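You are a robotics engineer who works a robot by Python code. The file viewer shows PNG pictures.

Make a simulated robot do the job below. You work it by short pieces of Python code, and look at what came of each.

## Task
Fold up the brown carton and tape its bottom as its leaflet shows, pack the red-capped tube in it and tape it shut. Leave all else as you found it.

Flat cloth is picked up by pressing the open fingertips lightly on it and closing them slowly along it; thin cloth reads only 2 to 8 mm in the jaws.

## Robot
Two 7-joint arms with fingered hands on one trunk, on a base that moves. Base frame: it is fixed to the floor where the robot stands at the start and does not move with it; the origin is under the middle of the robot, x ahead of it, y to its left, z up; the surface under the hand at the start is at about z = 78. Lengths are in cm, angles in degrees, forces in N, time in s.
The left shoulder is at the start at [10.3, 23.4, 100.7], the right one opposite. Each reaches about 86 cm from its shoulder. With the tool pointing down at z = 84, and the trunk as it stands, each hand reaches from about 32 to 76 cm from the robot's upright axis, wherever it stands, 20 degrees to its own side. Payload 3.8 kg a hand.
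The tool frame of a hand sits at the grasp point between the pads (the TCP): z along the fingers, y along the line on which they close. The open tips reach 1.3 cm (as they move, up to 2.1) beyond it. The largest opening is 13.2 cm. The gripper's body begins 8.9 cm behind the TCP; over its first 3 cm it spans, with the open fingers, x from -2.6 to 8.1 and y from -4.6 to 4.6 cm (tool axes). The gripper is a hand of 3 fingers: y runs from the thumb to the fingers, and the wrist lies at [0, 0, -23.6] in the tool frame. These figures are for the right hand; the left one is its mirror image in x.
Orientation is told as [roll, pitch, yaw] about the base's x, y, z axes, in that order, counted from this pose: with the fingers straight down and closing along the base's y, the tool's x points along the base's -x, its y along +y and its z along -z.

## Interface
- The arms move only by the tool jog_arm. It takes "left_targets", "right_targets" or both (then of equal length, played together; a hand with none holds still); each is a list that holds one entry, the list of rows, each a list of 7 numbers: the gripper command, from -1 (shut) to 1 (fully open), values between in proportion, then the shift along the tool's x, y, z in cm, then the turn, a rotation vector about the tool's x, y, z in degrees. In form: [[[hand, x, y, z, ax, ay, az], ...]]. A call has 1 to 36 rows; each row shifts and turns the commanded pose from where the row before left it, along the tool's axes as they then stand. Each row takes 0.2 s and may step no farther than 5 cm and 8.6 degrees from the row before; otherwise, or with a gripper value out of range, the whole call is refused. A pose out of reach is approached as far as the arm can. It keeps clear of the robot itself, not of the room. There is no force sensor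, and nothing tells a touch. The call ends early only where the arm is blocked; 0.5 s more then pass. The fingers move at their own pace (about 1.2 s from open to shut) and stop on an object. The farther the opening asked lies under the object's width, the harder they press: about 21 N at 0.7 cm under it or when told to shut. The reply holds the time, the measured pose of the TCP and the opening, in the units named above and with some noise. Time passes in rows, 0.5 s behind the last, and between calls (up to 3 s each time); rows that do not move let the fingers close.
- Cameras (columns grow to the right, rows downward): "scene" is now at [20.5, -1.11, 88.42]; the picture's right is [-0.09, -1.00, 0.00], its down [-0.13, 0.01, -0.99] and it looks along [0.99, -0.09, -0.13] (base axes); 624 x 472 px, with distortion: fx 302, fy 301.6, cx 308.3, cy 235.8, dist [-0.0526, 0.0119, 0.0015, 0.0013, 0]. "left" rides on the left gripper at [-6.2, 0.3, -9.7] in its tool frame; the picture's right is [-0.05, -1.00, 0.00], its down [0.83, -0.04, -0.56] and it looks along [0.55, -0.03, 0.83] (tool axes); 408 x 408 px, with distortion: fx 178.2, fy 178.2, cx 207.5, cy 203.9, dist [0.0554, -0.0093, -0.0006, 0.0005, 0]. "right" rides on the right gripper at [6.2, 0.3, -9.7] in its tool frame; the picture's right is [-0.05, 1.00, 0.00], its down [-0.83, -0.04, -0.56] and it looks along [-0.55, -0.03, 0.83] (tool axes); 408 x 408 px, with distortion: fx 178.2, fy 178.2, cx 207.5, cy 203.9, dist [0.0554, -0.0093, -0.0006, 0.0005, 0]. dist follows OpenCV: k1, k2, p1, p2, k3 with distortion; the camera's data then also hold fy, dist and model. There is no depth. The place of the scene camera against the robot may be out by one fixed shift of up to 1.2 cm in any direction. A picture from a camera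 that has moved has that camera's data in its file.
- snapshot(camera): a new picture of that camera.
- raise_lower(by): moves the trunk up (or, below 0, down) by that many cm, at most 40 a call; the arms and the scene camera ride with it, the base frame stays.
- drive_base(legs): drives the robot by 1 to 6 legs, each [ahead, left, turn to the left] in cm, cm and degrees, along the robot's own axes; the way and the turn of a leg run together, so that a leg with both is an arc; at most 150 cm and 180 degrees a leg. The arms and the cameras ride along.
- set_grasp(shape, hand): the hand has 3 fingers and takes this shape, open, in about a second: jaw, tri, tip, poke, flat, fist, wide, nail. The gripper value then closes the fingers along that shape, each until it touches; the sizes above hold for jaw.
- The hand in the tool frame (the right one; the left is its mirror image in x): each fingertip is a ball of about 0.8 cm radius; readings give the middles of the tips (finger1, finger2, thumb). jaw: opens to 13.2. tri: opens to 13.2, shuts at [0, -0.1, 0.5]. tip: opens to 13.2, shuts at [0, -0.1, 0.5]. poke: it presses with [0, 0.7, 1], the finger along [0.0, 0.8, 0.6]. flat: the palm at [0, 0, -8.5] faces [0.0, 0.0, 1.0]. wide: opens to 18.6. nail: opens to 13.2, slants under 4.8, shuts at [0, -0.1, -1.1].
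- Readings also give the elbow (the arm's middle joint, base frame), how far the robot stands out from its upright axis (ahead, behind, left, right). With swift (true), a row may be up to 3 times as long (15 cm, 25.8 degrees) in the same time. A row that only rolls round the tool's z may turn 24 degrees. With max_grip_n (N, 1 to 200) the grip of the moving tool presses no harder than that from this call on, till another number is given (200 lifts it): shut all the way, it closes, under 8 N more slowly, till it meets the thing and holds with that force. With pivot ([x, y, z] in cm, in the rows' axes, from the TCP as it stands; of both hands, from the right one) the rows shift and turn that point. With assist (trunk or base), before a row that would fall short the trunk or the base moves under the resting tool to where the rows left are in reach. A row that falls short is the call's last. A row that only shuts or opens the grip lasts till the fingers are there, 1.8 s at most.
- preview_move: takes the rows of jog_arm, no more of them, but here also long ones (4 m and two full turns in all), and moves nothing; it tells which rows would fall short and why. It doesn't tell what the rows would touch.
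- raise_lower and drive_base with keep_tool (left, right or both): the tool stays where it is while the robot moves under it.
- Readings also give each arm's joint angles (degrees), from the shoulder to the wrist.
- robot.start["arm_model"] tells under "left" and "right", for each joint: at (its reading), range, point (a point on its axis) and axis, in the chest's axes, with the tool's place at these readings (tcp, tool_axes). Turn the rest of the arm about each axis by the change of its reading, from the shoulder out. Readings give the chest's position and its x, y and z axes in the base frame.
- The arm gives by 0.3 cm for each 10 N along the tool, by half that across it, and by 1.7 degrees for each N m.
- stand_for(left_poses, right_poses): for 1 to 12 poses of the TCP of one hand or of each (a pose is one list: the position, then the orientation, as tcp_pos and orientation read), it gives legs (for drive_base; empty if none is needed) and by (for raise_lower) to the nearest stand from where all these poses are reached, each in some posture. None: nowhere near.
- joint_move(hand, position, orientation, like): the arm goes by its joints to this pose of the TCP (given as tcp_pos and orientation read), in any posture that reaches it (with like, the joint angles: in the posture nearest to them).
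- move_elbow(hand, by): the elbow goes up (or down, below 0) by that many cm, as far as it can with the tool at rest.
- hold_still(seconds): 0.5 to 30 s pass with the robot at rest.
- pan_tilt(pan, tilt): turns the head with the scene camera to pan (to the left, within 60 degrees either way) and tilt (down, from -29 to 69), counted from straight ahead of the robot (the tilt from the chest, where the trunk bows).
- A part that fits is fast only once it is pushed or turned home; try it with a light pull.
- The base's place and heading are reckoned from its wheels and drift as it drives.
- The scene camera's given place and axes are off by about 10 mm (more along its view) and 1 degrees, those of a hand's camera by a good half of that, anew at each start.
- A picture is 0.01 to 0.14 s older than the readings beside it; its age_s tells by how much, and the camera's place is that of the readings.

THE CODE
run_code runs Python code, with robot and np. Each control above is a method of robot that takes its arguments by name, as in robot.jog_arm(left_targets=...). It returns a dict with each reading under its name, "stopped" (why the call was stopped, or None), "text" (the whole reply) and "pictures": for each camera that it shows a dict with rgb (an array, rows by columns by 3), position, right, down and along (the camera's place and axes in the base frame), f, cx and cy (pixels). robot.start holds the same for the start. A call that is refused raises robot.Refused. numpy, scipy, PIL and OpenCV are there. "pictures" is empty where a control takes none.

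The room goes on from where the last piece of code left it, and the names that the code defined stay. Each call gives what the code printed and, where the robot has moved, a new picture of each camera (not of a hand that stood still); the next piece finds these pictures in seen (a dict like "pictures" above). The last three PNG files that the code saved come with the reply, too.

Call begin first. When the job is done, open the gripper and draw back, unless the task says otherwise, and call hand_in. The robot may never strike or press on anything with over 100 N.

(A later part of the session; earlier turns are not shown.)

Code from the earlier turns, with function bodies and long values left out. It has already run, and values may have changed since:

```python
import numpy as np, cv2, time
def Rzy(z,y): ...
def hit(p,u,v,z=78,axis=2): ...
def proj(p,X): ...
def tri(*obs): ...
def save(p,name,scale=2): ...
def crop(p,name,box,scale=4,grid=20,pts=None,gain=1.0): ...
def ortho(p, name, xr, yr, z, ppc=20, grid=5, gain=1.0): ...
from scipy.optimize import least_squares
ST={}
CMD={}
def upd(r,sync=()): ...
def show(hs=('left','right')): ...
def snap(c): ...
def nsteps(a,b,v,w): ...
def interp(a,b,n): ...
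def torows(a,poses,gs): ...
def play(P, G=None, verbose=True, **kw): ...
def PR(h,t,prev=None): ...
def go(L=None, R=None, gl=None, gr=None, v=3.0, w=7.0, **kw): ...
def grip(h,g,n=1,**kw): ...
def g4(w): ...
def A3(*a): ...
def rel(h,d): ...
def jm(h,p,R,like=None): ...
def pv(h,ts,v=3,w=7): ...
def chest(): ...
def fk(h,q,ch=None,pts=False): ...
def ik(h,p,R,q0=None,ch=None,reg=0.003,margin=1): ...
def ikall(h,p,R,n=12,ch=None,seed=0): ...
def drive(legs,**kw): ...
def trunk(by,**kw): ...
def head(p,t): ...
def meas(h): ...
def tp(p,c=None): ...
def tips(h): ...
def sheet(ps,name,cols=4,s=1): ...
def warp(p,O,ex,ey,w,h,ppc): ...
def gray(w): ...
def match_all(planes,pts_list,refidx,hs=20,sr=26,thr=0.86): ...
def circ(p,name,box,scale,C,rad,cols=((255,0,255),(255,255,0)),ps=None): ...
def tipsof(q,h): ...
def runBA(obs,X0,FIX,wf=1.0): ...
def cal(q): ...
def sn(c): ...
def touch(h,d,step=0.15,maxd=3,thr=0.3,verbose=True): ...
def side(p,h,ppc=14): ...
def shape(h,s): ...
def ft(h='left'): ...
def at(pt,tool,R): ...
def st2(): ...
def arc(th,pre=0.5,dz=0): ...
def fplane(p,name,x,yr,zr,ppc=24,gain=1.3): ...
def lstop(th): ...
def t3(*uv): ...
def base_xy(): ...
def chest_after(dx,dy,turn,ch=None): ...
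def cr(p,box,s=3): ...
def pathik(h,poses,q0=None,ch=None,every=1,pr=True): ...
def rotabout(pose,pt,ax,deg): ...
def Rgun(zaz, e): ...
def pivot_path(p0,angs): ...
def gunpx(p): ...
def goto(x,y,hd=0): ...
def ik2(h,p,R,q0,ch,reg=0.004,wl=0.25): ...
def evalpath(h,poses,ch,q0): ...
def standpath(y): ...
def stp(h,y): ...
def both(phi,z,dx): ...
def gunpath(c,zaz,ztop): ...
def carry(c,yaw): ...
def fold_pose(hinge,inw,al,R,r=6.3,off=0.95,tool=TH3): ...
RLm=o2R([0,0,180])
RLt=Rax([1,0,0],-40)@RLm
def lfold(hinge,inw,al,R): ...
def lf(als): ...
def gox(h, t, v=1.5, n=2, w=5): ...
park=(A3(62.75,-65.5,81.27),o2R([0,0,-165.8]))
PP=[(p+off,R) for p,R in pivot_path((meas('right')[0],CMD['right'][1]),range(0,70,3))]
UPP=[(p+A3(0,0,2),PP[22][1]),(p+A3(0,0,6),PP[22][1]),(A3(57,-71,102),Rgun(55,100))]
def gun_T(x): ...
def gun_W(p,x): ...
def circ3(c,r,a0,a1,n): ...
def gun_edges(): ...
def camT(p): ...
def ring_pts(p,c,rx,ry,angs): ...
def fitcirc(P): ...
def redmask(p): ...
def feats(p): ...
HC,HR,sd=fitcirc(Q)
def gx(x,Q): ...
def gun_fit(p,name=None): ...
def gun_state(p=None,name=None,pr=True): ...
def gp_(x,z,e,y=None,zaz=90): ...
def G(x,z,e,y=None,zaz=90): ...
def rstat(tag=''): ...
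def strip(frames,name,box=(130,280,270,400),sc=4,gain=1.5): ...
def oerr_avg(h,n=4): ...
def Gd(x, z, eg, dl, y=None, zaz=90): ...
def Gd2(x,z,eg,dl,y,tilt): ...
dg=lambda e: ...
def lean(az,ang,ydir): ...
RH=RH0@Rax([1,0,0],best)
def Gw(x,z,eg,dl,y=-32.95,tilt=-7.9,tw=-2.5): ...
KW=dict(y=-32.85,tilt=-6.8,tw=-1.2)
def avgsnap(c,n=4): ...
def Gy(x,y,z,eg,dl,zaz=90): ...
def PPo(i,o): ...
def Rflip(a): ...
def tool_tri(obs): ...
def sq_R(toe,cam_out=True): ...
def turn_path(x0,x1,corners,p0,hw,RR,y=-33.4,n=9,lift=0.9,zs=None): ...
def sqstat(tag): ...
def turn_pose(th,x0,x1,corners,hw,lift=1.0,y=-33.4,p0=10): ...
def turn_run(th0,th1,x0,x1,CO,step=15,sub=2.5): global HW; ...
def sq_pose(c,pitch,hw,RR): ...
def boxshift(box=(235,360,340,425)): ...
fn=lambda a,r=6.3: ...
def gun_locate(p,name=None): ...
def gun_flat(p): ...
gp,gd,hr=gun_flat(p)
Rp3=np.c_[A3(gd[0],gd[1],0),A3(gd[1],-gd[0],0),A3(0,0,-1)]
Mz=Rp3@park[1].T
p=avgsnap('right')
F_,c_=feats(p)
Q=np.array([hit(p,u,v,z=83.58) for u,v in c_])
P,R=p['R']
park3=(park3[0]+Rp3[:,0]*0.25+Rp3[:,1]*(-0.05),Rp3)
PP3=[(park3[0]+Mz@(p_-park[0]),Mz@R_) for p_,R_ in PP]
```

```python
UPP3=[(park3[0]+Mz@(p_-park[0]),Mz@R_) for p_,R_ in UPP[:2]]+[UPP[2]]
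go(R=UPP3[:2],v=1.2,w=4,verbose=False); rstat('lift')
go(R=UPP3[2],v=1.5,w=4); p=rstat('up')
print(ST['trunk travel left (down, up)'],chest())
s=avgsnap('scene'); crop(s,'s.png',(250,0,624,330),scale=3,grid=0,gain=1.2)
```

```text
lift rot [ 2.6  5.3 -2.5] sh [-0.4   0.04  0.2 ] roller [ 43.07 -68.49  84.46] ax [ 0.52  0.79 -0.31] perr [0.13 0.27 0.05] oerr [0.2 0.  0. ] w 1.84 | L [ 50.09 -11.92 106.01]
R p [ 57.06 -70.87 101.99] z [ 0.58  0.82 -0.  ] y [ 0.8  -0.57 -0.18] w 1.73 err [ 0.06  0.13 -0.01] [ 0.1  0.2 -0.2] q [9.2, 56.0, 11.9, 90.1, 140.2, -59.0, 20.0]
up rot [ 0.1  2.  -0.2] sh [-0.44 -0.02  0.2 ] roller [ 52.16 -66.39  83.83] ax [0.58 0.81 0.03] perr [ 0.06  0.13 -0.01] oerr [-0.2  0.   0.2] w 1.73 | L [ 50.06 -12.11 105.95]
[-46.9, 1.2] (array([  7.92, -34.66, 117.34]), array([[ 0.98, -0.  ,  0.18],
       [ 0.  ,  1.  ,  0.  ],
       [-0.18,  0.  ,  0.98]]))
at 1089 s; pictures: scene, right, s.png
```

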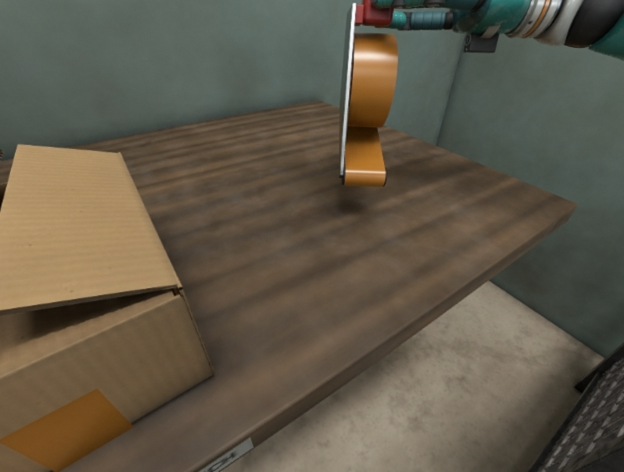

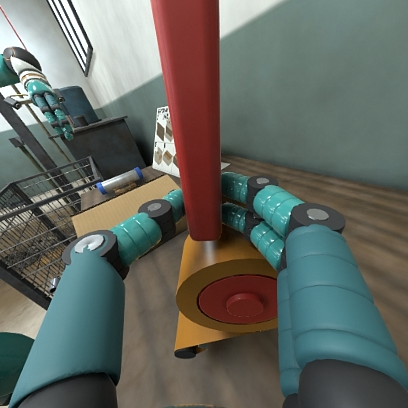

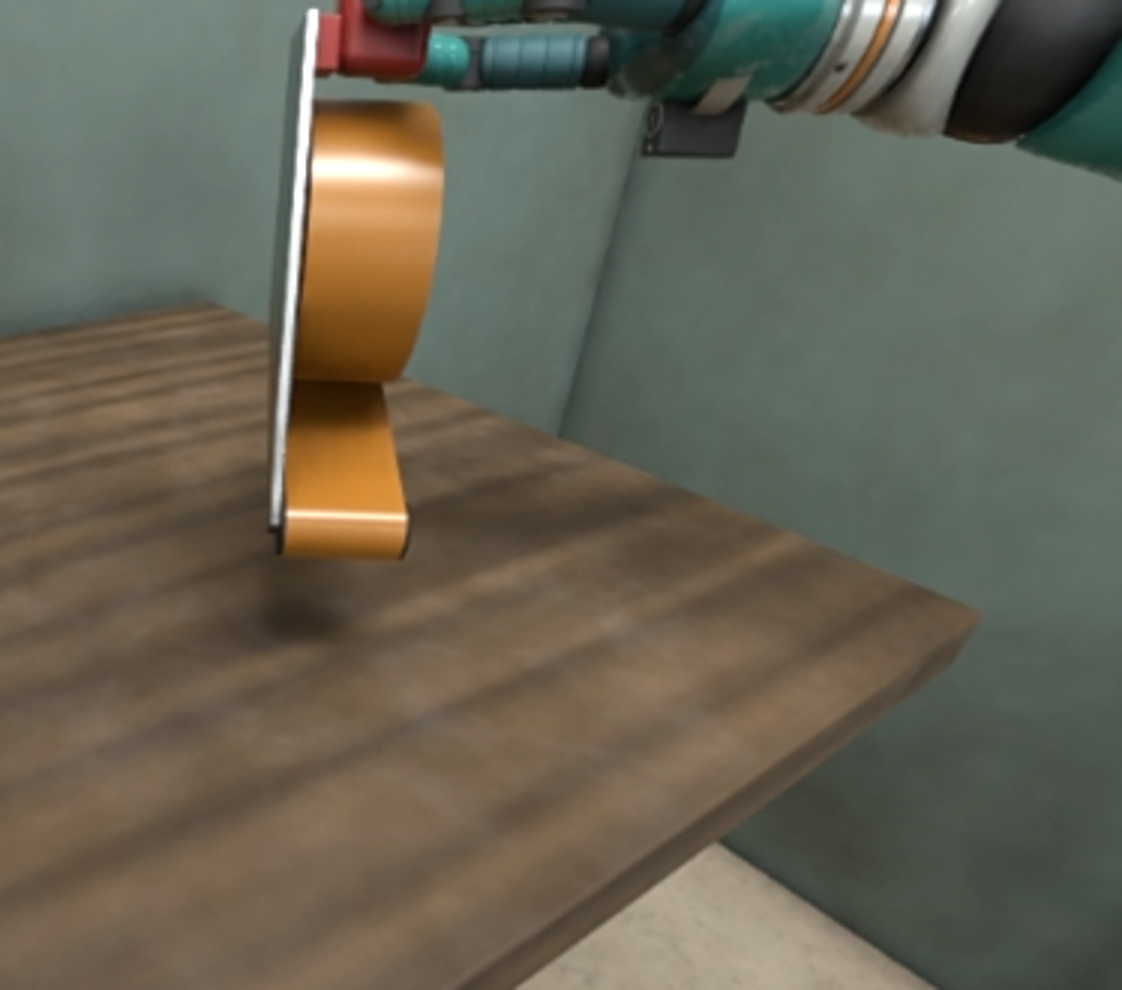

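```python
go(R=(A3(57,-66,112),Rgun(70,100)),v=2,w=4)
head(0,35)
c0=chest(); cam0=snap('scene')['position']
trunk(-6,keep_tool='both')
c1=chest(); cam1=snap('scene')['position']
print(c0,c1,cam0,cam1); show(); rstat()
```

```text
R p [ 57.05 -65.85 111.91] z [ 0.34  0.94 -0.  ] y [ 0.92 -0.34 -0.18] w 1.73 err [ 0.05  0.15 -0.09] [0.1 0.2 0. ] q [24.2, 60.9, 9.7, 89.5, 141.3, -69.6, 32.3]
None [] [-40.9, 7.2] [7.67, -35.84, 111.29]
(array([  7.99, -34.57, 117.41]), array([[ 0.98, -0.  ,  0.18],
       [ 0.  ,  1.  ,  0.  ],
       [-0.18,  0.  ,  0.98]])) (array([ 11.44, -34.82, 111.29]), array([[ 0.93, -0.  ,  0.38],
       [ 0.  ,  1.  ,  0.  ],
       [-0.38,  0.  ,  0.93]])) [ 30.35 -34.61 102.18] [ 29.63 -34.62  94.36]
L p [ 50.1  -11.96 105.92] z [ 0.01 -0.64 -0.76] y [-0.   -0.76  0.64] w 0.57 err [0. 0. 0.] [0. 0. 0.] q [89.3, 101.9, -51.8, 113.5, -39.8, 71.8, 124.1]
R p [ 56.99 -65.85 111.99] z [0.34 0.94 0.  ] y [ 0.93 -0.34 -0.17] w 1.74 err [0. 0. 0.] [0. 0. 0.] q [26.7, 68.8, 22.1, 97.9, 146.0, -66.1, 39.2]
 rot [0.3 2.  0.2] sh [-0.35 -0.02  0.11] roller [ 51.13 -62.9   93.89] ax [0.34 0.94 0.04] perr [0. 0. 0.] oerr [0. 0. 0.] w 1.74 | L [ 50.1  -11.96 105.92]
at 1094 s; pictures: scene, right
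```

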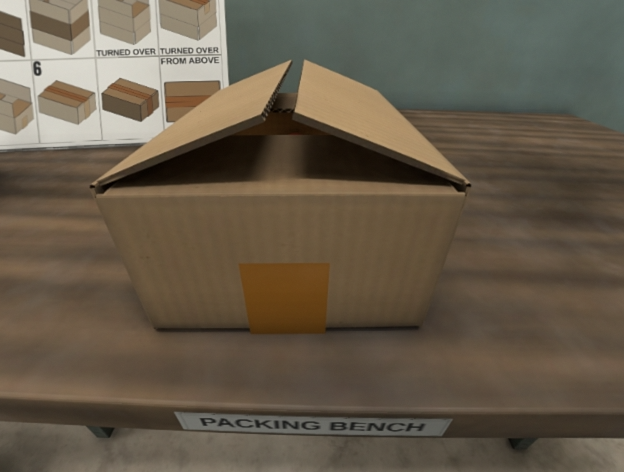

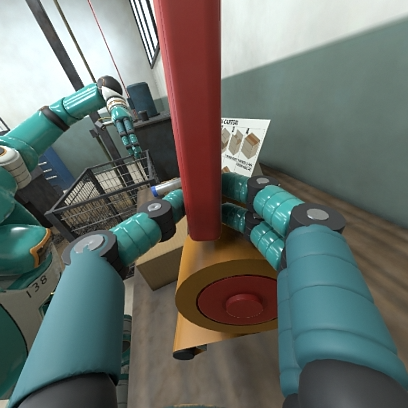

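```python
TOP=88.55; XF=66.5; XN=41.9; YS=-33.8
pathA=[Gd(70,96,102,0),Gd(69,83,102,0),Gd(XF+1.2,83,102,-18),Gd(XF+1.2,87,102,-18),Gd(XF+1.2,91,102,0),Gd(XF-2,TOP+1.1,105,10),Gd(58,TOP+1.1,105,12),Gd(52,TOP+1.1,105,12),Gd(45.5,TOP+1.1,105,12)]
b,hd=base_xy(); qR=ST['right_joint angles']; qL=ST['left_joint angles']
for bx,by,bh in [(9.3,-27,10),(8.4,-27,10),(10.5,-27,10),(8.4,-30,5),(8.4,-34.4,0.3),(8.4,-24,10)]:
    ch=chest_after(bx-b[0],by-b[1],bh-hd)
    r_=evalpath('right',pathA,ch,qR); l_=evalpath('left',[(A3(50,-20,104),RLt),(A3(47.5,-33.4,98),RLm),(A3(47.5,-33.4,TOP+1.3),RLm)],ch,qL)
    print((bx,by,bh),r_[:3],r_[3][[2,5,8]].round().tolist(),'L',l_[:3],l_[3][-1].round())
pathB=[Gd2(45.5,TOP+1.1,105,12,-33,-7),Gd2(43,TOP+1.1,105,12,-33,-7),Gd2(42,TOP+2,70,5,-33,-7),Gd2(41,TOP+2,30,0,-33,-7),Gw(XN-1.2,TOP-1,12,12,**KW),Gw(XN-1.2,TOP-5.6,12,12,**KW),Gw(XN-1.2,TOP-5.6,51,5,**KW),Gw(XN-5,TOP-5.6,51,0,**KW)]
for bx,by,bh in [(-11,-23,10),(-10,-23,10),(-13,-23,10),(-10,-20,10),(-8,-23,10)]:
    ch=chest_after(bx-b[0],by-b[1],bh-hd)
    r_=evalpath('right',pathB,ch,r_[3][-1] if 0 else [30,50,0,100,130,-60,30]); l_=evalpath('left',[(A3(50,-20,104),RLt),(A3(52.8,-31.5,98),RH),(A3(52.8,-31.5,TOP+1),RH)],ch,qL)
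    print((bx,by,bh),r_[:3],r_[3][[0,3,5,6]].round().tolist(),'L',l_[:3],l_[3][-1].round())
for t in pathB: print(t[0].round(1))
print(RH.round(2))
```

```text
(9.3, -27, 10) (0.01, 22, 20) [[63.0, 47.0, -9.0, 67.0, 129.0, -75.0, 47.0], [64.0, 49.0, -4.0, 74.0, 125.0, -75.0, 33.0], [33.0, 53.0, 10.0, 122.0, 124.0, -58.0, 49.0]] L (0.01, 6, 44) [ 153.   15. -117.   95.  -43.   49.  162.]
(8.4, -27, 10) (0.01, 24, 20) [[65.0, 46.0, -9.0, 64.0, 128.0, -76.0, 46.0], [66.0, 48.0, -4.0, 71.0, 125.0, -76.0, 32.0], [35.0, 53.0, 10.0, 120.0, 124.0, -59.0, 48.0]] L (0.01, 6, 43) [ 151.   15. -116.   93.  -45.   51.  162.]
(10.5, -27, 10) (0.01, 19, 19) [[60.0, 48.0, -9.0, 71.0, 129.0, -73.0, 48.0], [62.0, 49.0, -4.0, 78.0, 126.0, -73.0, 34.0], [31.0, 54.0, 11.0, 125.0, 124.0, -57.0, 49.0]] L (0.01, 5, 45) [ 155.   14. -118.   98.  -41.   47.  162.]
(8.4, -30, 5) (0.01, 26, 21) [[73.0, 38.0, -14.0, 57.0, 124.0, -76.0, 45.0], [74.0, 40.0, -10.0, 66.0, 121.0, -75.0, 31.0], [46.0, 48.0, -2.0, 118.0, 118.0, -57.0, 51.0]] L (0.01, 5, 49) [ 154.   23. -123.  103.  -45.   45.  163.]
(8.4, -34.4, 0.3) (0.03, 30, 23) [[81.0, 28.0, -19.0, 48.0, 122.0, -74.0, 42.0], [82.0, 31.0, -16.0, 58.0, 119.0, -73.0, 28.0], [56.0, 41.0, -14.0, 114.0, 111.0, -54.0, 53.0]] L (0.02, 3, 58) [ 156.   32. -130.  114.  -48.   40.  164.]
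(8.4, -24, 10) (0.01, 26, 20) [[64.0, 49.0, -8.0, 61.0, 130.0, -80.0, 45.0], [65.0, 50.0, -3.0, 69.0, 127.0, -79.0, 30.0], [32.0, 54.0, 15.0, 118.0, 127.0, -63.0, 46.0]] L (0.01, 6, 44) [ 151.   11. -115.   88.  -43.   53.  162.]
(-11, -23, 10) (0.01, 6, 65) [[67.0, 53.0, -7.0, 67.0, 127.0, -80.0, 28.0], [16.0, 37.0, 26.0, 138.0, 114.0, -68.0, -9.0], [0.0, 17.0, 20.0, 130.0, 111.0, -77.0, -68.0], [18.0, 41.0, 18.0, 127.0, 115.0, -64.0, -3.0]] L (0.01, 37, 54) [106.  18. -70.  49. -71.  54.  64.]
(-10, -23, 10) (0.01, 4, 65) [[65.0, 54.0, -6.0, 71.0, 128.0, -78.0, 29.0], [14.0, 37.0, 27.0, 140.0, 114.0, -67.0, -9.0], [-1.0, 17.0, 19.0, 131.0, 111.0, -77.0, -68.0], [17.0, 42.0, 18.0, 129.0, 116.0, -63.0, -3.0]] L (0.01, 39, 54) [105.  20. -71.  54. -73.  53.  67.]
(-13, -23, 10) (0.01, 10, 63) [[72.0, 51.0, -8.0, 59.0, 126.0, -83.0, 25.0], [19.0, 37.0, 25.0, 134.0, 113.0, -69.0, -10.0], [4.0, 18.0, 20.0, 127.0, 110.0, -77.0, -67.0], [22.0, 41.0, 17.0, 123.0, 115.0, -66.0, -3.0]] L (0.02, 33, 56) [108.  13. -70.  36. -67.  57.  56.]
(-10, -20, 10) (0.01, 7, 63) [[64.0, 56.0, -5.0, 68.0, 130.0, -82.0, 28.0], [13.0, 34.0, 33.0, 137.0, 118.0, -74.0, -11.0], [-0.0, 15.0, 27.0, 129.0, 113.0, -84.0, -68.0], [15.0, 40.0, 24.0, 127.0, 119.0, -70.0, -5.0]] L (0.01, 38, 55) [107.  15. -72.  49. -72.  52.  67.]
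(-8, -23, 10) (0.01, 1, 66) [[61.0, 55.0, -5.0, 77.0, 129.0, -76.0, 31.0], [10.0, 37.0, 28.0, 143.0, 115.0, -66.0, -9.0], [-5.0, 17.0, 19.0, 134.0, 112.0, -76.0, -70.0], [13.0, 44.0, 19.0, 133.0, 117.0, -60.0, -4.0]] L (0.01, 41, 52) [104.  24. -72.  62. -76.  51.  73.]
[ 53.8 -33.  106.9]
[ 51.3 -33.  106.9]
[ 38.7 -33.  109.4]
[ 26.3 -33.  102.7]
[ 22.6 -32.8  95. ]
[ 22.6 -32.8  90.4]
[ 31.  -32.8  99.7]
[ 27.1 -32.8  99.6]
[[ 0.44 -0.88  0.17]
 [-0.63 -0.44 -0.64]
 [ 0.64  0.17 -0.75]]
at 1094 s; pictures: none, as the robot has not moved
```

```python
go(R=(A3(57,-66,115),Rgun(75,100)),L=(A3(50,-16,106),RLt),v=2,w=4,verbose=False)
goto(8.4,-27,10)
head(-20,25)
s=avgsnap('scene'); crop(s,'s.png',(60,60,624,420),scale=2.2,grid=20,gain=1.2)
show(); rstat()
```

```text
None [] [5.59, -28.3, 3.7] [53.3, 28.0, 60.1, 61.3]
(array([  8.57, -27.55,   0.  ]), 9.8)
L p [ 46.22  -1.96 106.  ] z [ 0.11 -0.64 -0.76] y [ 0.13 -0.75  0.65] w 0.57 err [0.01 0.   0.01] [0. 0. 0.] q [92.5, 97.1, -50.8, 116.6, -43.3, 69.8, 133.0]
R p [ 61.58 -50.15 115.  ] z [ 0.1  1.  -0. ] y [ 0.98 -0.1  -0.18] w 1.77 err [-0.    0.02  0.  ] [-0.   0.1  0. ] q [36.0, 69.1, 21.4, 92.5, 145.4, -74.2, 44.5]
 rot [-0.3  2.  -0. ] sh [-0.34  0.04  0.13] roller [ 55.07 -48.75  96.96] ax [0.11 0.99 0.03] perr [-0.    0.02  0.  ] oerr [-0.  -0.   0.1] w 1.77 | L [ 46.22  -1.96 106.  ]
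at 1099 s; pictures: scene, right, left, s.png
```

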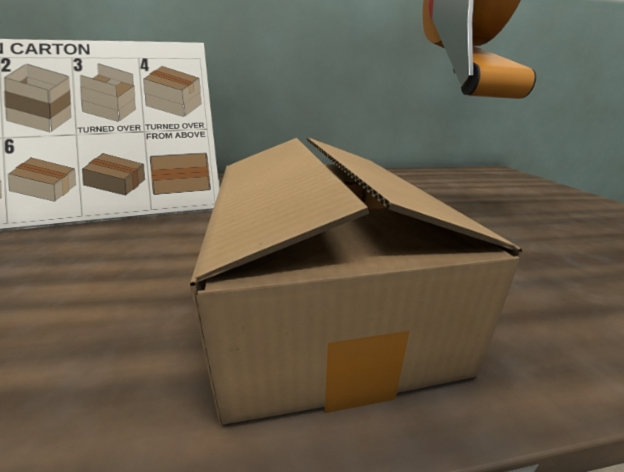

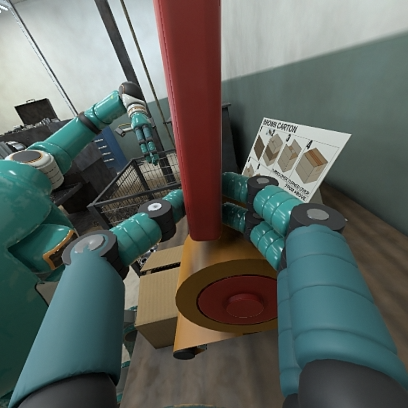

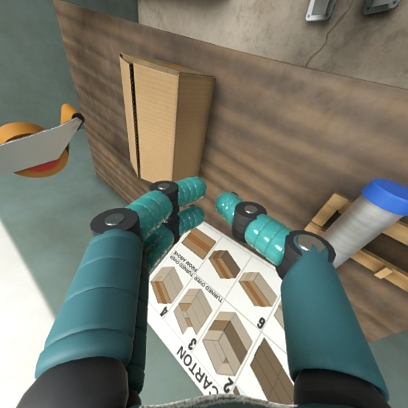

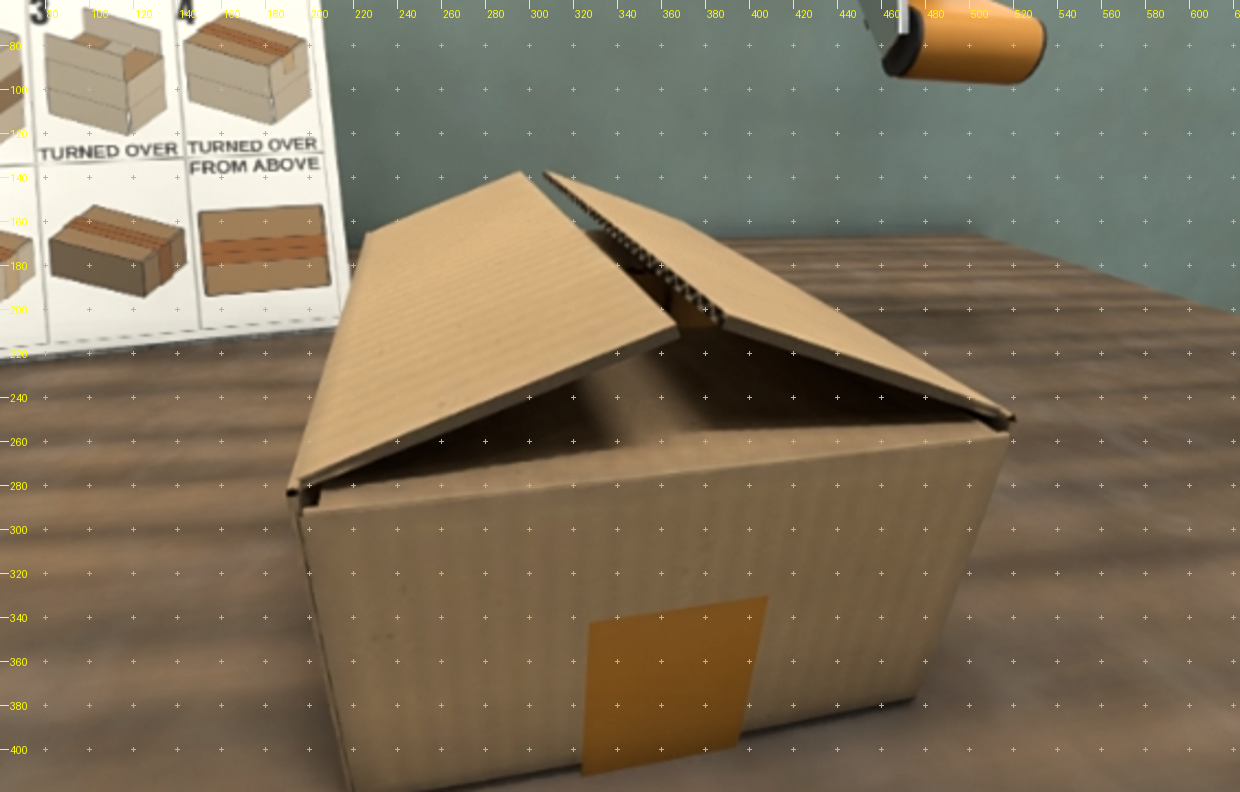

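```python
RLy=Rzy(A3(0,0,-1),A3(-np.sin(np.radians(18)),-np.cos(np.radians(18)),0))
grip('left',g4(7.5))
go(R=(A3(68,-52,115),Rgun(85,100)),v=2,w=4,verbose=False)
pathL=[(A3(48,-18,104),RLt),(A3(48,-33.4,100),RLy)]
go(L=pathL)
s=avgsnap('scene'); p=avgsnap('left')
crop(p,'l.png',(0,0,408,408),scale=2.5,grid=20,gain=1.2)
crop(s,'s.png',(160,110,560,440),scale=3,grid=20,gain=1.2)
```

```text
L p [ 46.22  -1.95 106.  ] z [ 0.11 -0.64 -0.76] y [ 0.13 -0.75  0.65] w 7.39 err [0.01 0.01 0.01] [0. 0. 0.] q [92.5, 97.2, -50.8, 116.6, -43.3, 69.8, 133.0]
L p [ 47.93 -33.57 100.13] z [-0.  0. -1.] y [-0.31 -0.95 -0.  ] w 7.4 err [-0.07 -0.17  0.13] [0.1 0.3 0.1] q [130.3, 22.4, -75.7, 88.7, -71.7, 89.9, 157.3]
at 1105 s; pictures: scene, right, left, l.png, s.png
```

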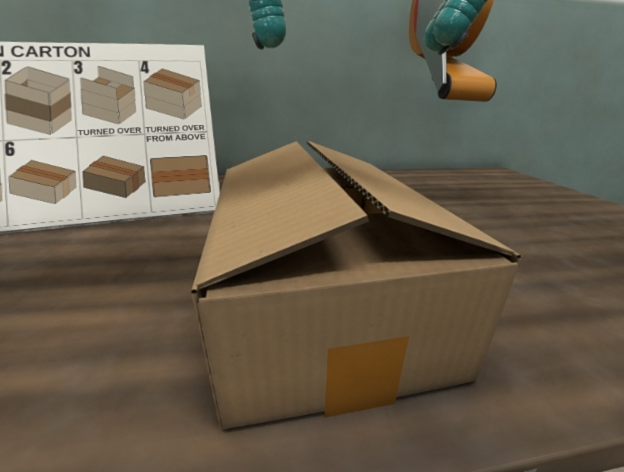

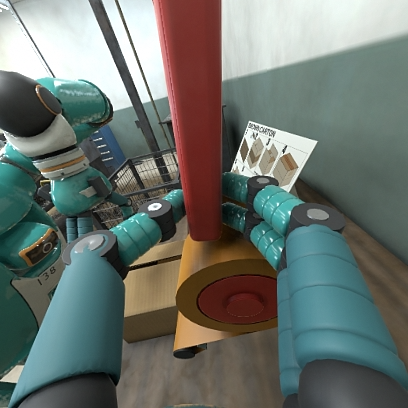

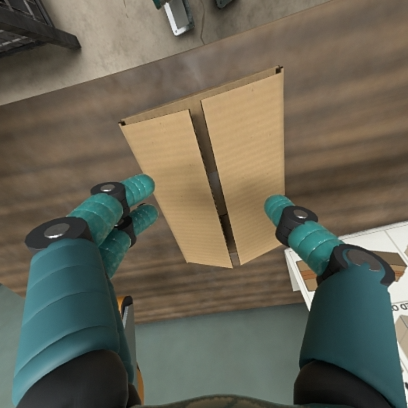

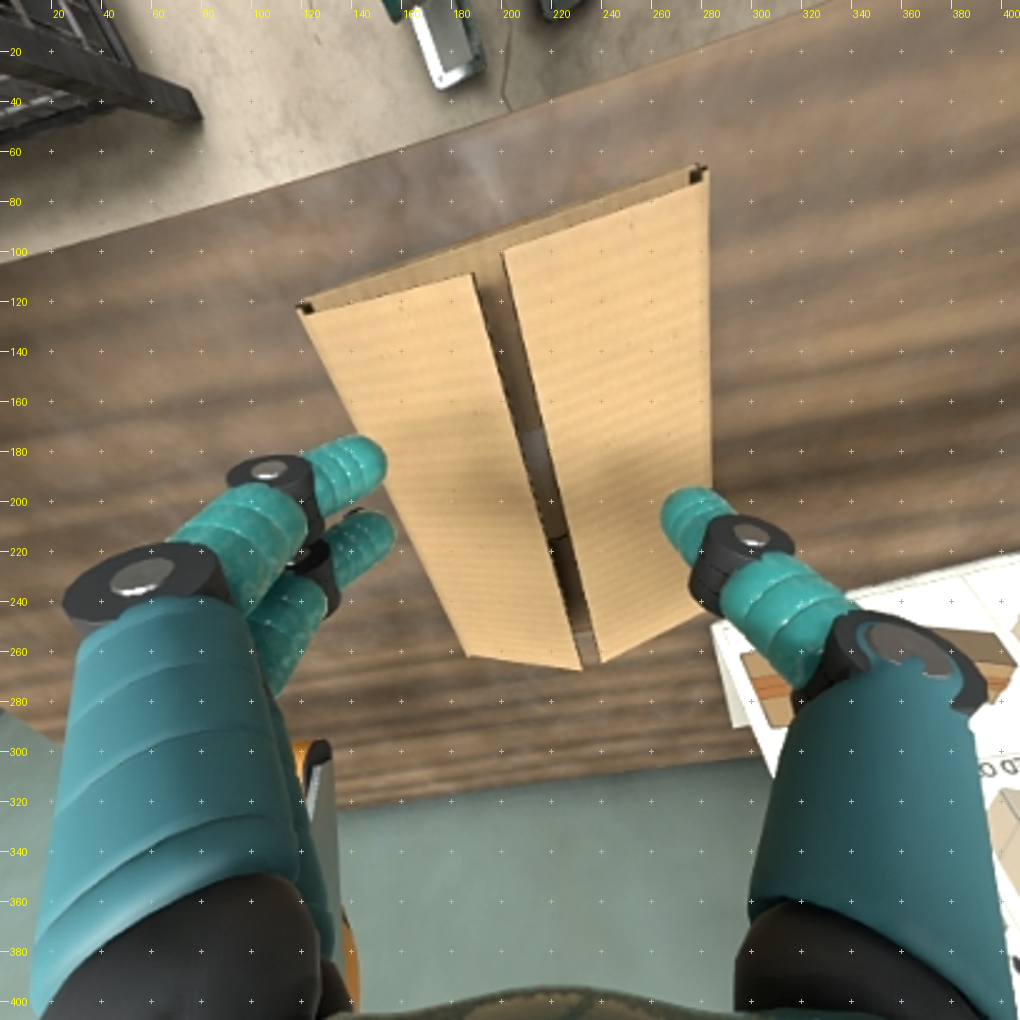

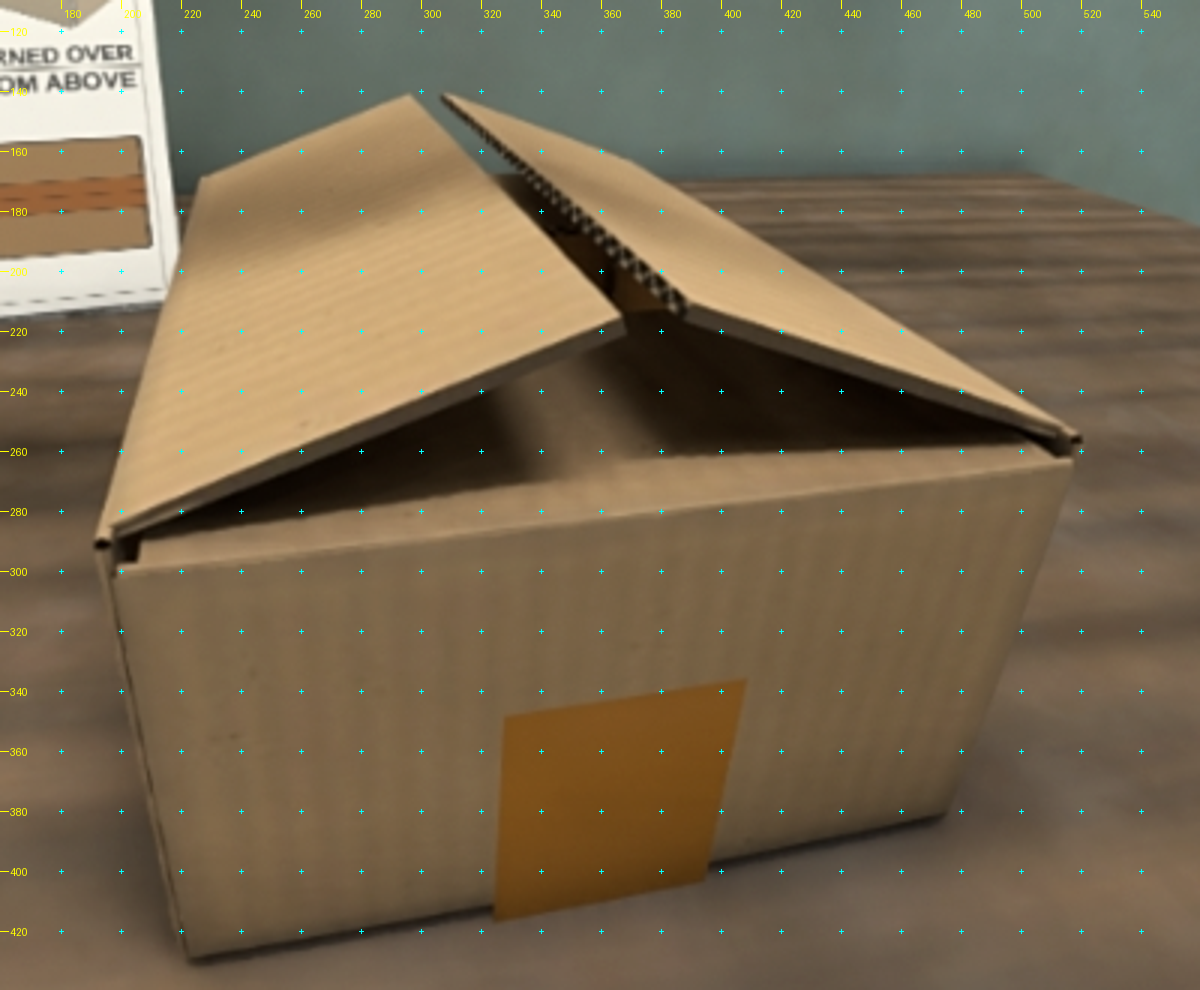

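```python
for nm,a,b in [('Ltip near',(366.5,214.5),(503,251)),('Rtip near',(389.5,210),(472,272)),('Ltip far',(296,141),(601,662)),('Rtip far',(308,140.5),(582,670)),('NL wall',(198,300),(694,168)),('NR wall',(517,263),(304,300)),('FR',(370,163),(467,655))]:
    print(nm,tri((s,*a),(p,b[0]/2.5,b[1]/2.5)))
print('bottom',hit(s,223,429,z=78.05),hit(s,475,382,z=78.05))
print('tab top',hit(s,327.5,348.5,z=42.1,axis=0),hit(s,408.5,336,z=42.1,axis=0))
```

```text
Ltip near (array([ 42.53, -32.99,  91.28]), [0.03, 0.03])
Rtip near (array([ 42.87, -34.28,  91.31]), [0.03, 0.03])
Ltip far (array([ 65.99, -33.15,  91.34]), [0.09, 0.09])
Rtip far (array([ 66.43, -34.56,  91.32]), [0.0, 0.0])
NL wall (array([ 42.05, -25.04,  87.7 ]), [0.14, 0.14])
NR wall (array([ 42.26, -42.29,  87.85]), [0.01, 0.01])
FR (array([ 66.42, -42.64,  88.42]), [0.04, 0.04])
bottom [ 41.95 -24.88  78.05] [ 42.15 -42.3   78.05]
tab top [ 42.1  -31.25  83.51] [ 42.1  -36.15  83.59]
at 1105 s; pictures: none, as the robot has not moved
```

```python
ref=snap('scene'); BB=(215,345,420,435)
gox('left',(A3(47.5,-33.65,93.5),RLy),v=2)
off=CMD['left'][0]-A3(47.5,-33.65,93.5); Rl=CMD['left'][1]
go(L=(A3(47.5,-33.65,90.4)+off,Rl),v=0.8,verbose=False); st2()
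for z in (90.1,89.9,89.7,89.5,89.35):
    go(L=(A3(47.5,-33.65,z)+off,Rl),verbose=False); print(z,meas('left')[0].round(2),tips('left')[:,2],oerr_avg('left',1))
print(boxshift(BB))
s=avgsnap('scene'); crop(s,'s.png',(160,110,560,440),scale=3,grid=20,gain=1.2)
```

```text
L p [ 47.52 -33.72  93.71] z [ 0.  0. -1.] y [-0.31 -0.95 -0.  ] w 7.4 err [-0.04 -0.11  0.08] [ 0.3 -0.2 -0.1] q [125.5, 20.9, -80.1, 92.5, -77.4, 84.1, 160.1]
  l thumb [ 48.97 -29.39  90.38] err [-0.02 -0.16  0.25] [ 0.3 -0.1 -0.1] 7.31  r thumb [ 66.38 -51.33 115.26] err [-0.03  0.11 -0.07] [-0.2  0.  -0.2] 1.75
90.1 [ 47.5  -33.82  90.54] [89.99 90.02 90.14] (array([0.2, 0.1, 0.2]), array([-0.06, -0.22,  0.31]))
89.9 [ 47.56 -33.84  90.37] [89.83 89.86 89.96] (array([0.3, 0.1, 0.1]), array([ 0.01, -0.24,  0.32]))
89.7 [ 47.61 -33.82  90.31] [89.72 89.79 89.91] (array([0.3, 0.2, 0.2]), array([ 0.04, -0.23,  0.47]))
89.5 [ 47.57 -33.9   90.13] [89.55 89.62 89.72] (array([0.2, 0.2, 0.2]), array([ 0.01, -0.29,  0.49]))
89.35 [ 47.58 -33.91  89.92] [89.34 89.41 89.49] (array([0.2, 0.1, 0.2]), array([ 0.02, -0.3 ,  0.43]))
((0, 0), 0.99)
at 1113 s; pictures: scene, left, s.png
```

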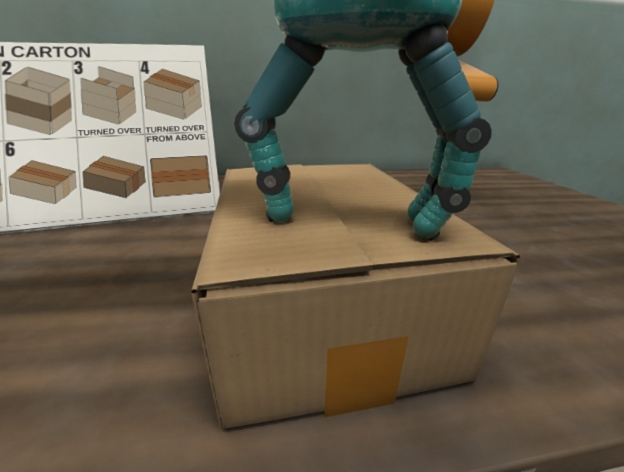

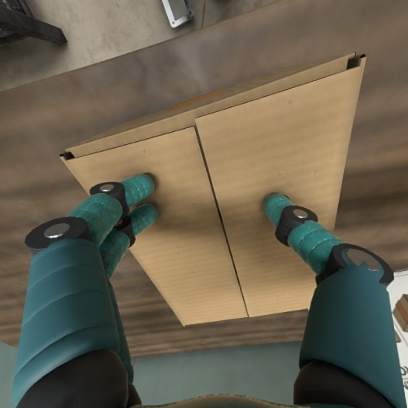

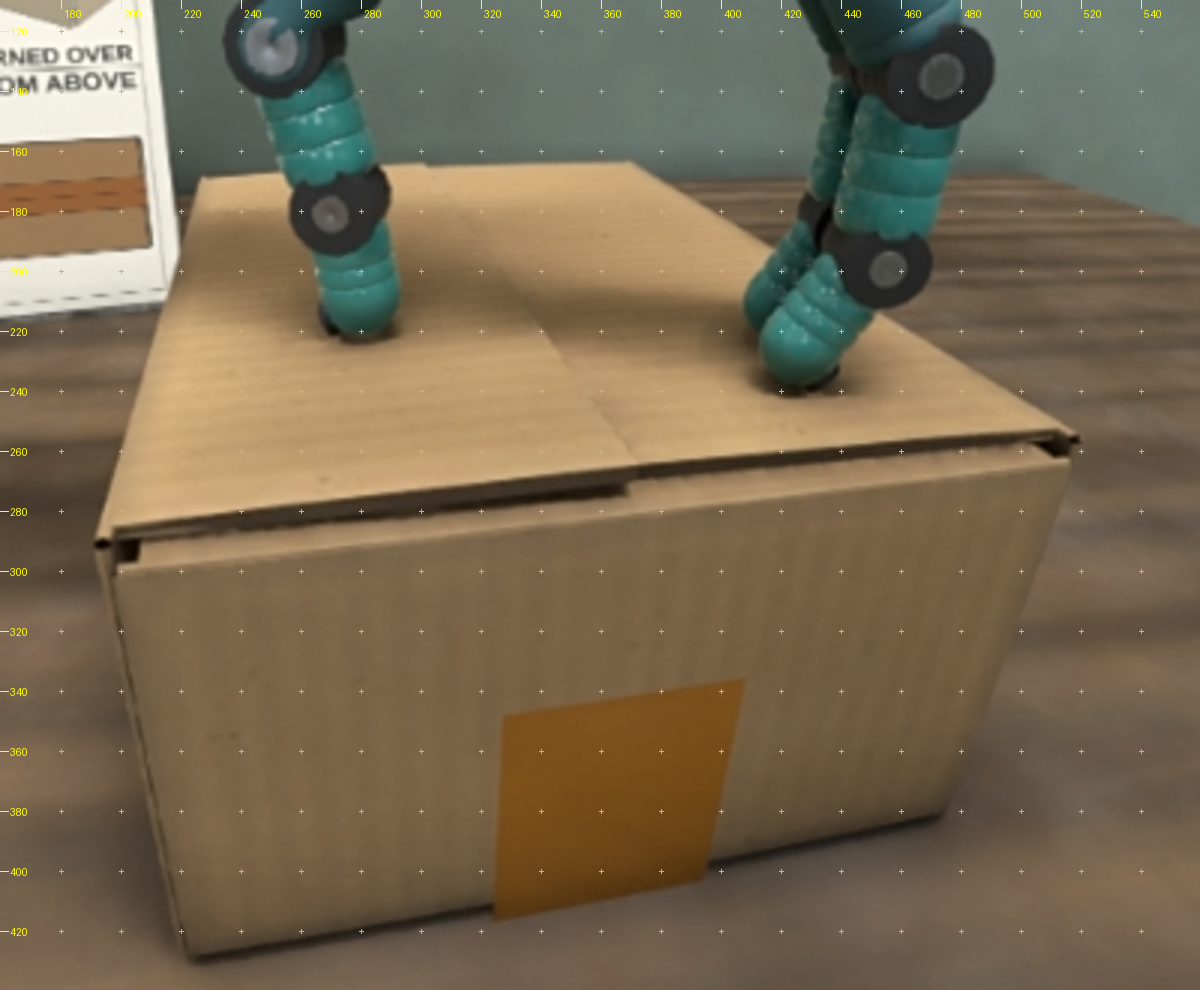

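```python
for z in (89.2,89.05,88.9):
    go(L=(A3(47.5,-33.65,z)+off,Rl),verbose=False); print(z,meas('left')[0].round(2),tips('left')[:,2],oerr_avg('left',1),ST['left_width'])
print(boxshift(BB))
s=avgsnap('scene'); p=avgsnap('left'); crop(s,'s.png',(160,110,560,440),scale=3,grid=20,gain=1.2)
ortho(p,'l.png',(39,70),(-45,-22),88.55,ppc=32,grid=1,gain=1.2)
```

```text
89.2 [ 47.57 -33.91  89.87] [89.44 89.38 89.41] (array([-0.1,  0.3,  0.1]), array([ 0.09, -0.26,  0.61])) 7.51
89.05 [ 47.45 -33.99  89.8 ] [89.29 89.32 89.42] (array([-0.2,  0.3,  0.3]), array([-0.12, -0.38,  0.62])) 7.47
88.9 [ 47.47 -33.95  89.78] [89.38 89.32 89.37] (array([-0.6, -0.1,  0.1]), array([-0.06, -0.21,  0.87])) 7.45
((1, -1), 0.99)
at 1117 s; pictures: scene, s.png, l.png
```

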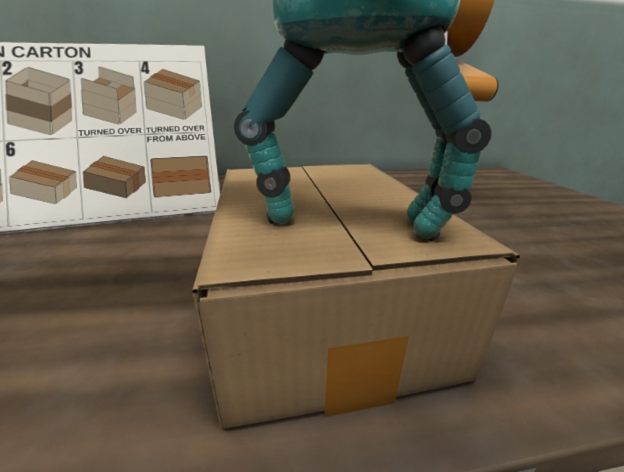

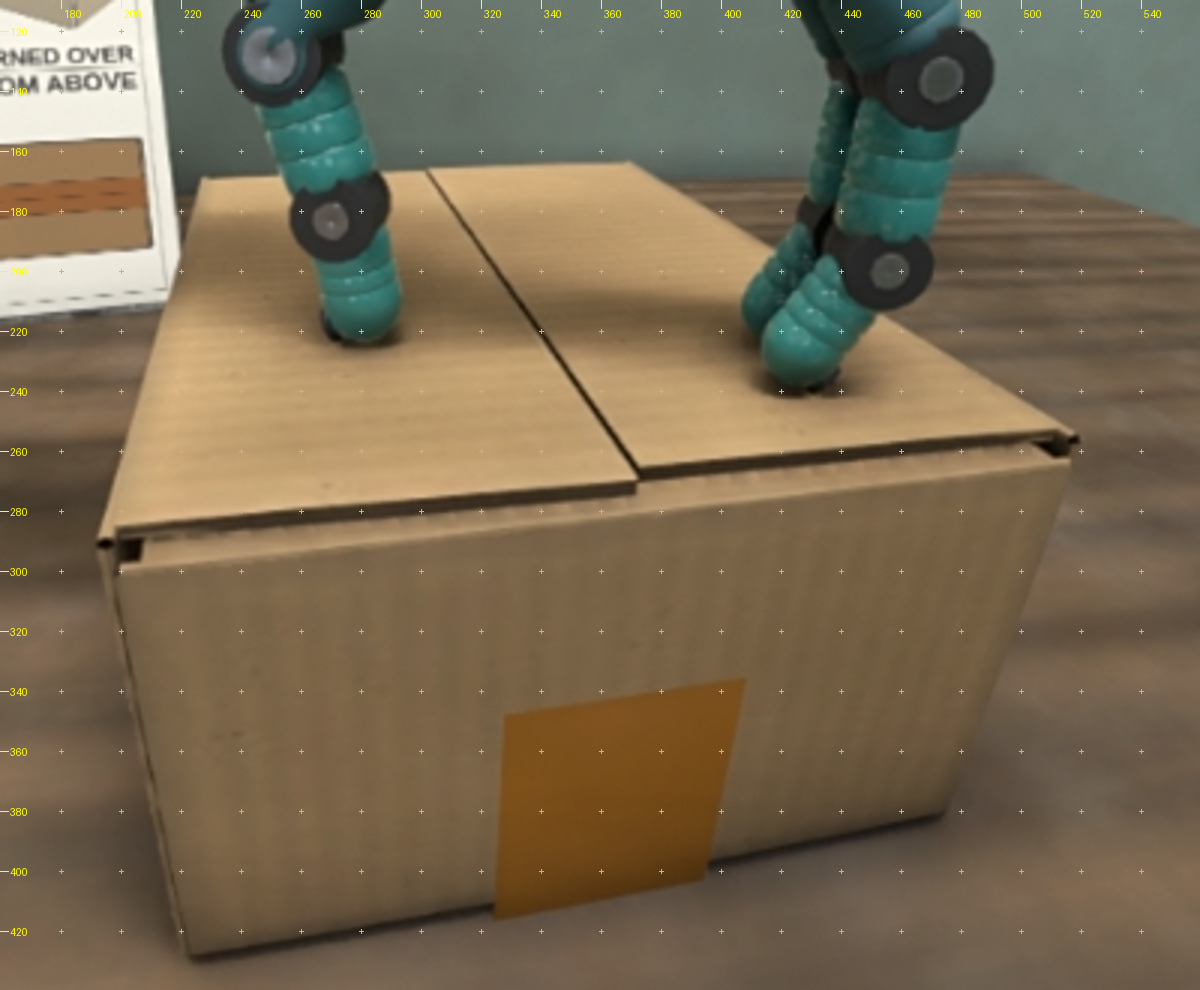

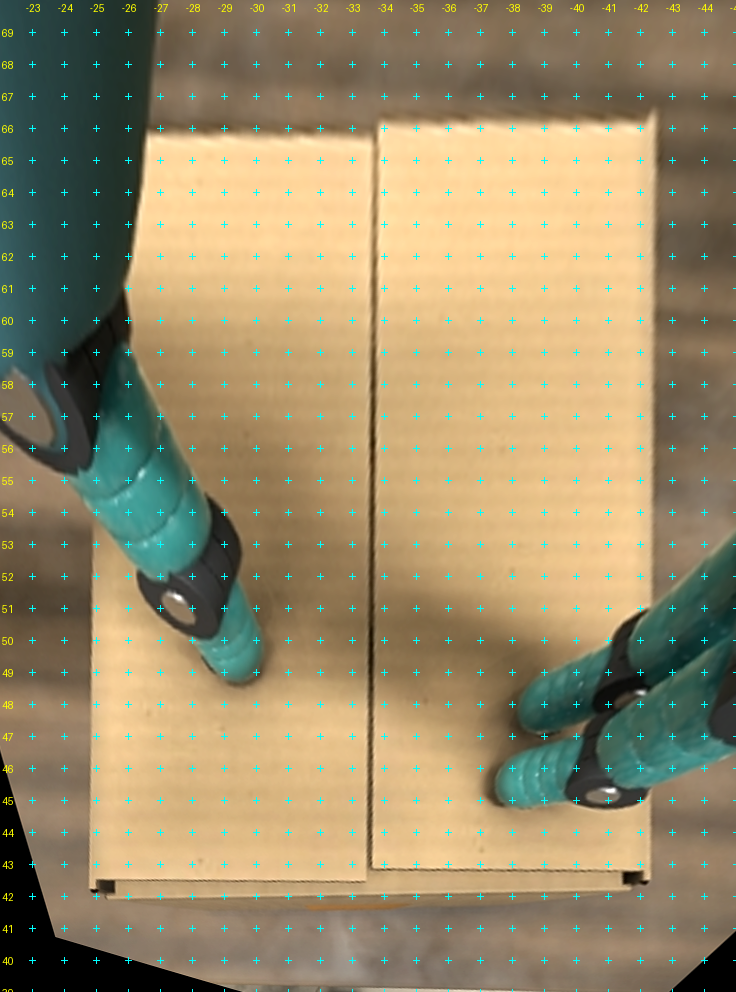

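```python
go(L=(A3(47.5,-33.65,89.0)+off,Rl),verbose=False)
XF=66.5; XN=42.1; YS=-34.0
go(R=[Gd(68,96,102,0,y=-45),Gd(69,94,102,0)],v=2,w=4,verbose=False)
gox('right',Gd(69.0,90.6,102,0),v=1.5)
rstat()
s=avgsnap('scene'); p=avgsnap('left')
crop(s,'s.png',(240,90,400,210),scale=7,grid=10,gain=1.3,pts=[A3(69,-33.7+dy,90.6+dz) for dy in(-2.4,0,2.4) for dz in(-1.2,0,1.2)])
crop(p,'l.png',(190,290,320,400),scale=8,grid=10,gain=1.3,pts=[A3(69,-33.7+dy,90.6+dz) for dy in(-2.4,0,2.4) for dz in(-1.2,0,1.2)])
```

```text
R p [ 76.04 -33.96 108.4 ] z [-0.    1.   -0.05] y [ 0.98 -0.01 -0.21] w 1.74 err [-0.05  0.1  -0.09] [-0.1 -0.1  0. ] q [75.0, 47.8, -8.2, 57.9, 126.3, -80.0, 34.7]
 rot [0.6 2.3 0.5] sh [-0.35  0.05  0.11] roller [ 68.7  -34.1   90.62] ax [-0.    1.   -0.01] perr [-0.05  0.1  -0.09] oerr [ 0.  -0.1 -0.1] w 1.74 | L [ 47.5  -33.85  89.9 ]
at 1122 s; pictures: scene, right, s.png, l.png
```

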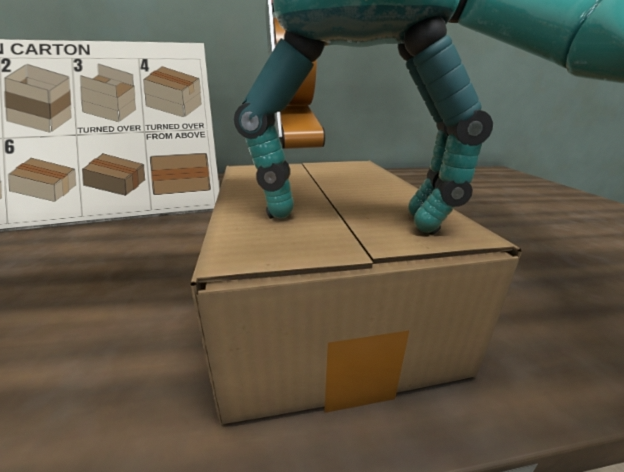

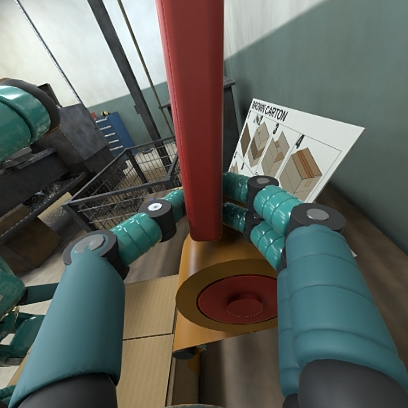

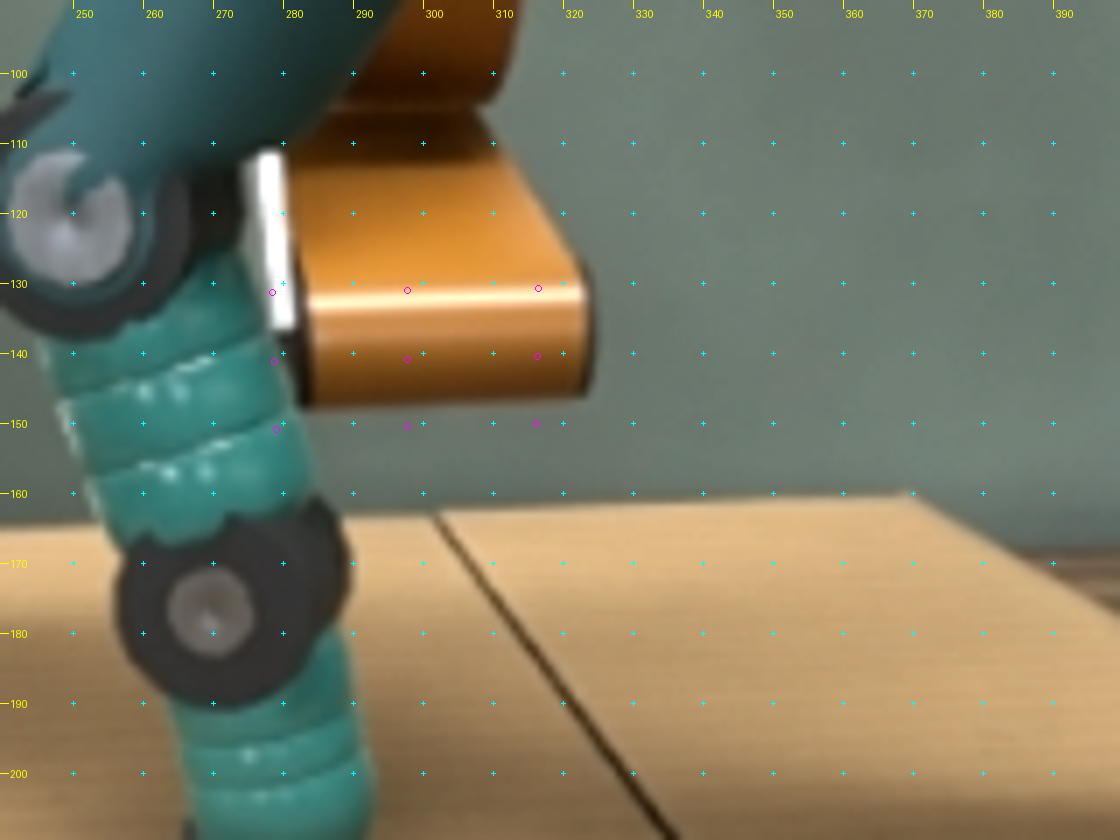

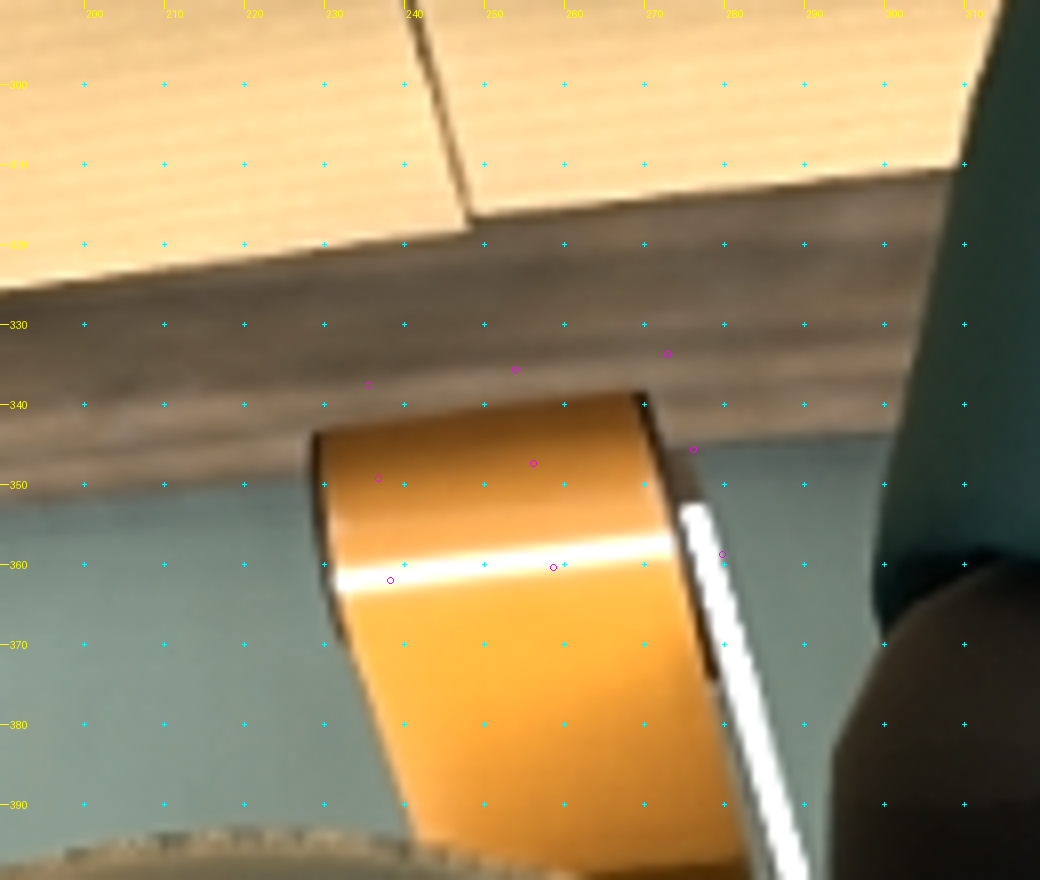

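```python
a=tri((s,284.5,147.5),(p,268.8,338.7)); b=tri((s,322.5,146),(p,229.7,343.3)); print(a,b,(a[0]+b[0])/2)
for x in (68.7,69.0): print(x,hit(s,284.5,147.5,z=x,axis=0),hit(s,322.5,146,z=x,axis=0),hit(p,268.8,338.7,z=x,axis=0),hit(p,229.7,343.3,z=x,axis=0))
print('seam far',tri((s,302,163),(p,248.3,317.3)),hit(s,302,163,z=66.0,axis=0),hit(p,248.3,317.3,z=66.0,axis=0))
print(CMD['right'][0]-Gd(69.0,90.6,102,0)[0])
```

```text
(array([ 69.05, -31.98,  89.82]), [0.03, 0.03]) (array([ 69.19, -36.97,  89.86]), [0.01, 0.01]) [ 69.12 -34.48  89.84]
68.7 [ 68.7  -31.97  89.86] [ 68.7  -36.87  89.94] [ 68.7  -31.96  89.96] [ 68.7  -36.89  90.04]
69.0 [ 69.   -32.    89.81] [ 69.   -36.94  89.89] [ 69.   -31.95  89.86] [ 69.   -36.94  89.93]
seam far (array([ 66.72, -33.87,  88.26]), [0.01, 0.01]) [ 66.   -33.76  88.41] [ 66.   -33.82  88.59]
[ 0.11 -0.02  0.11]
at 1122 s; pictures: none, as the robot has not moved
```

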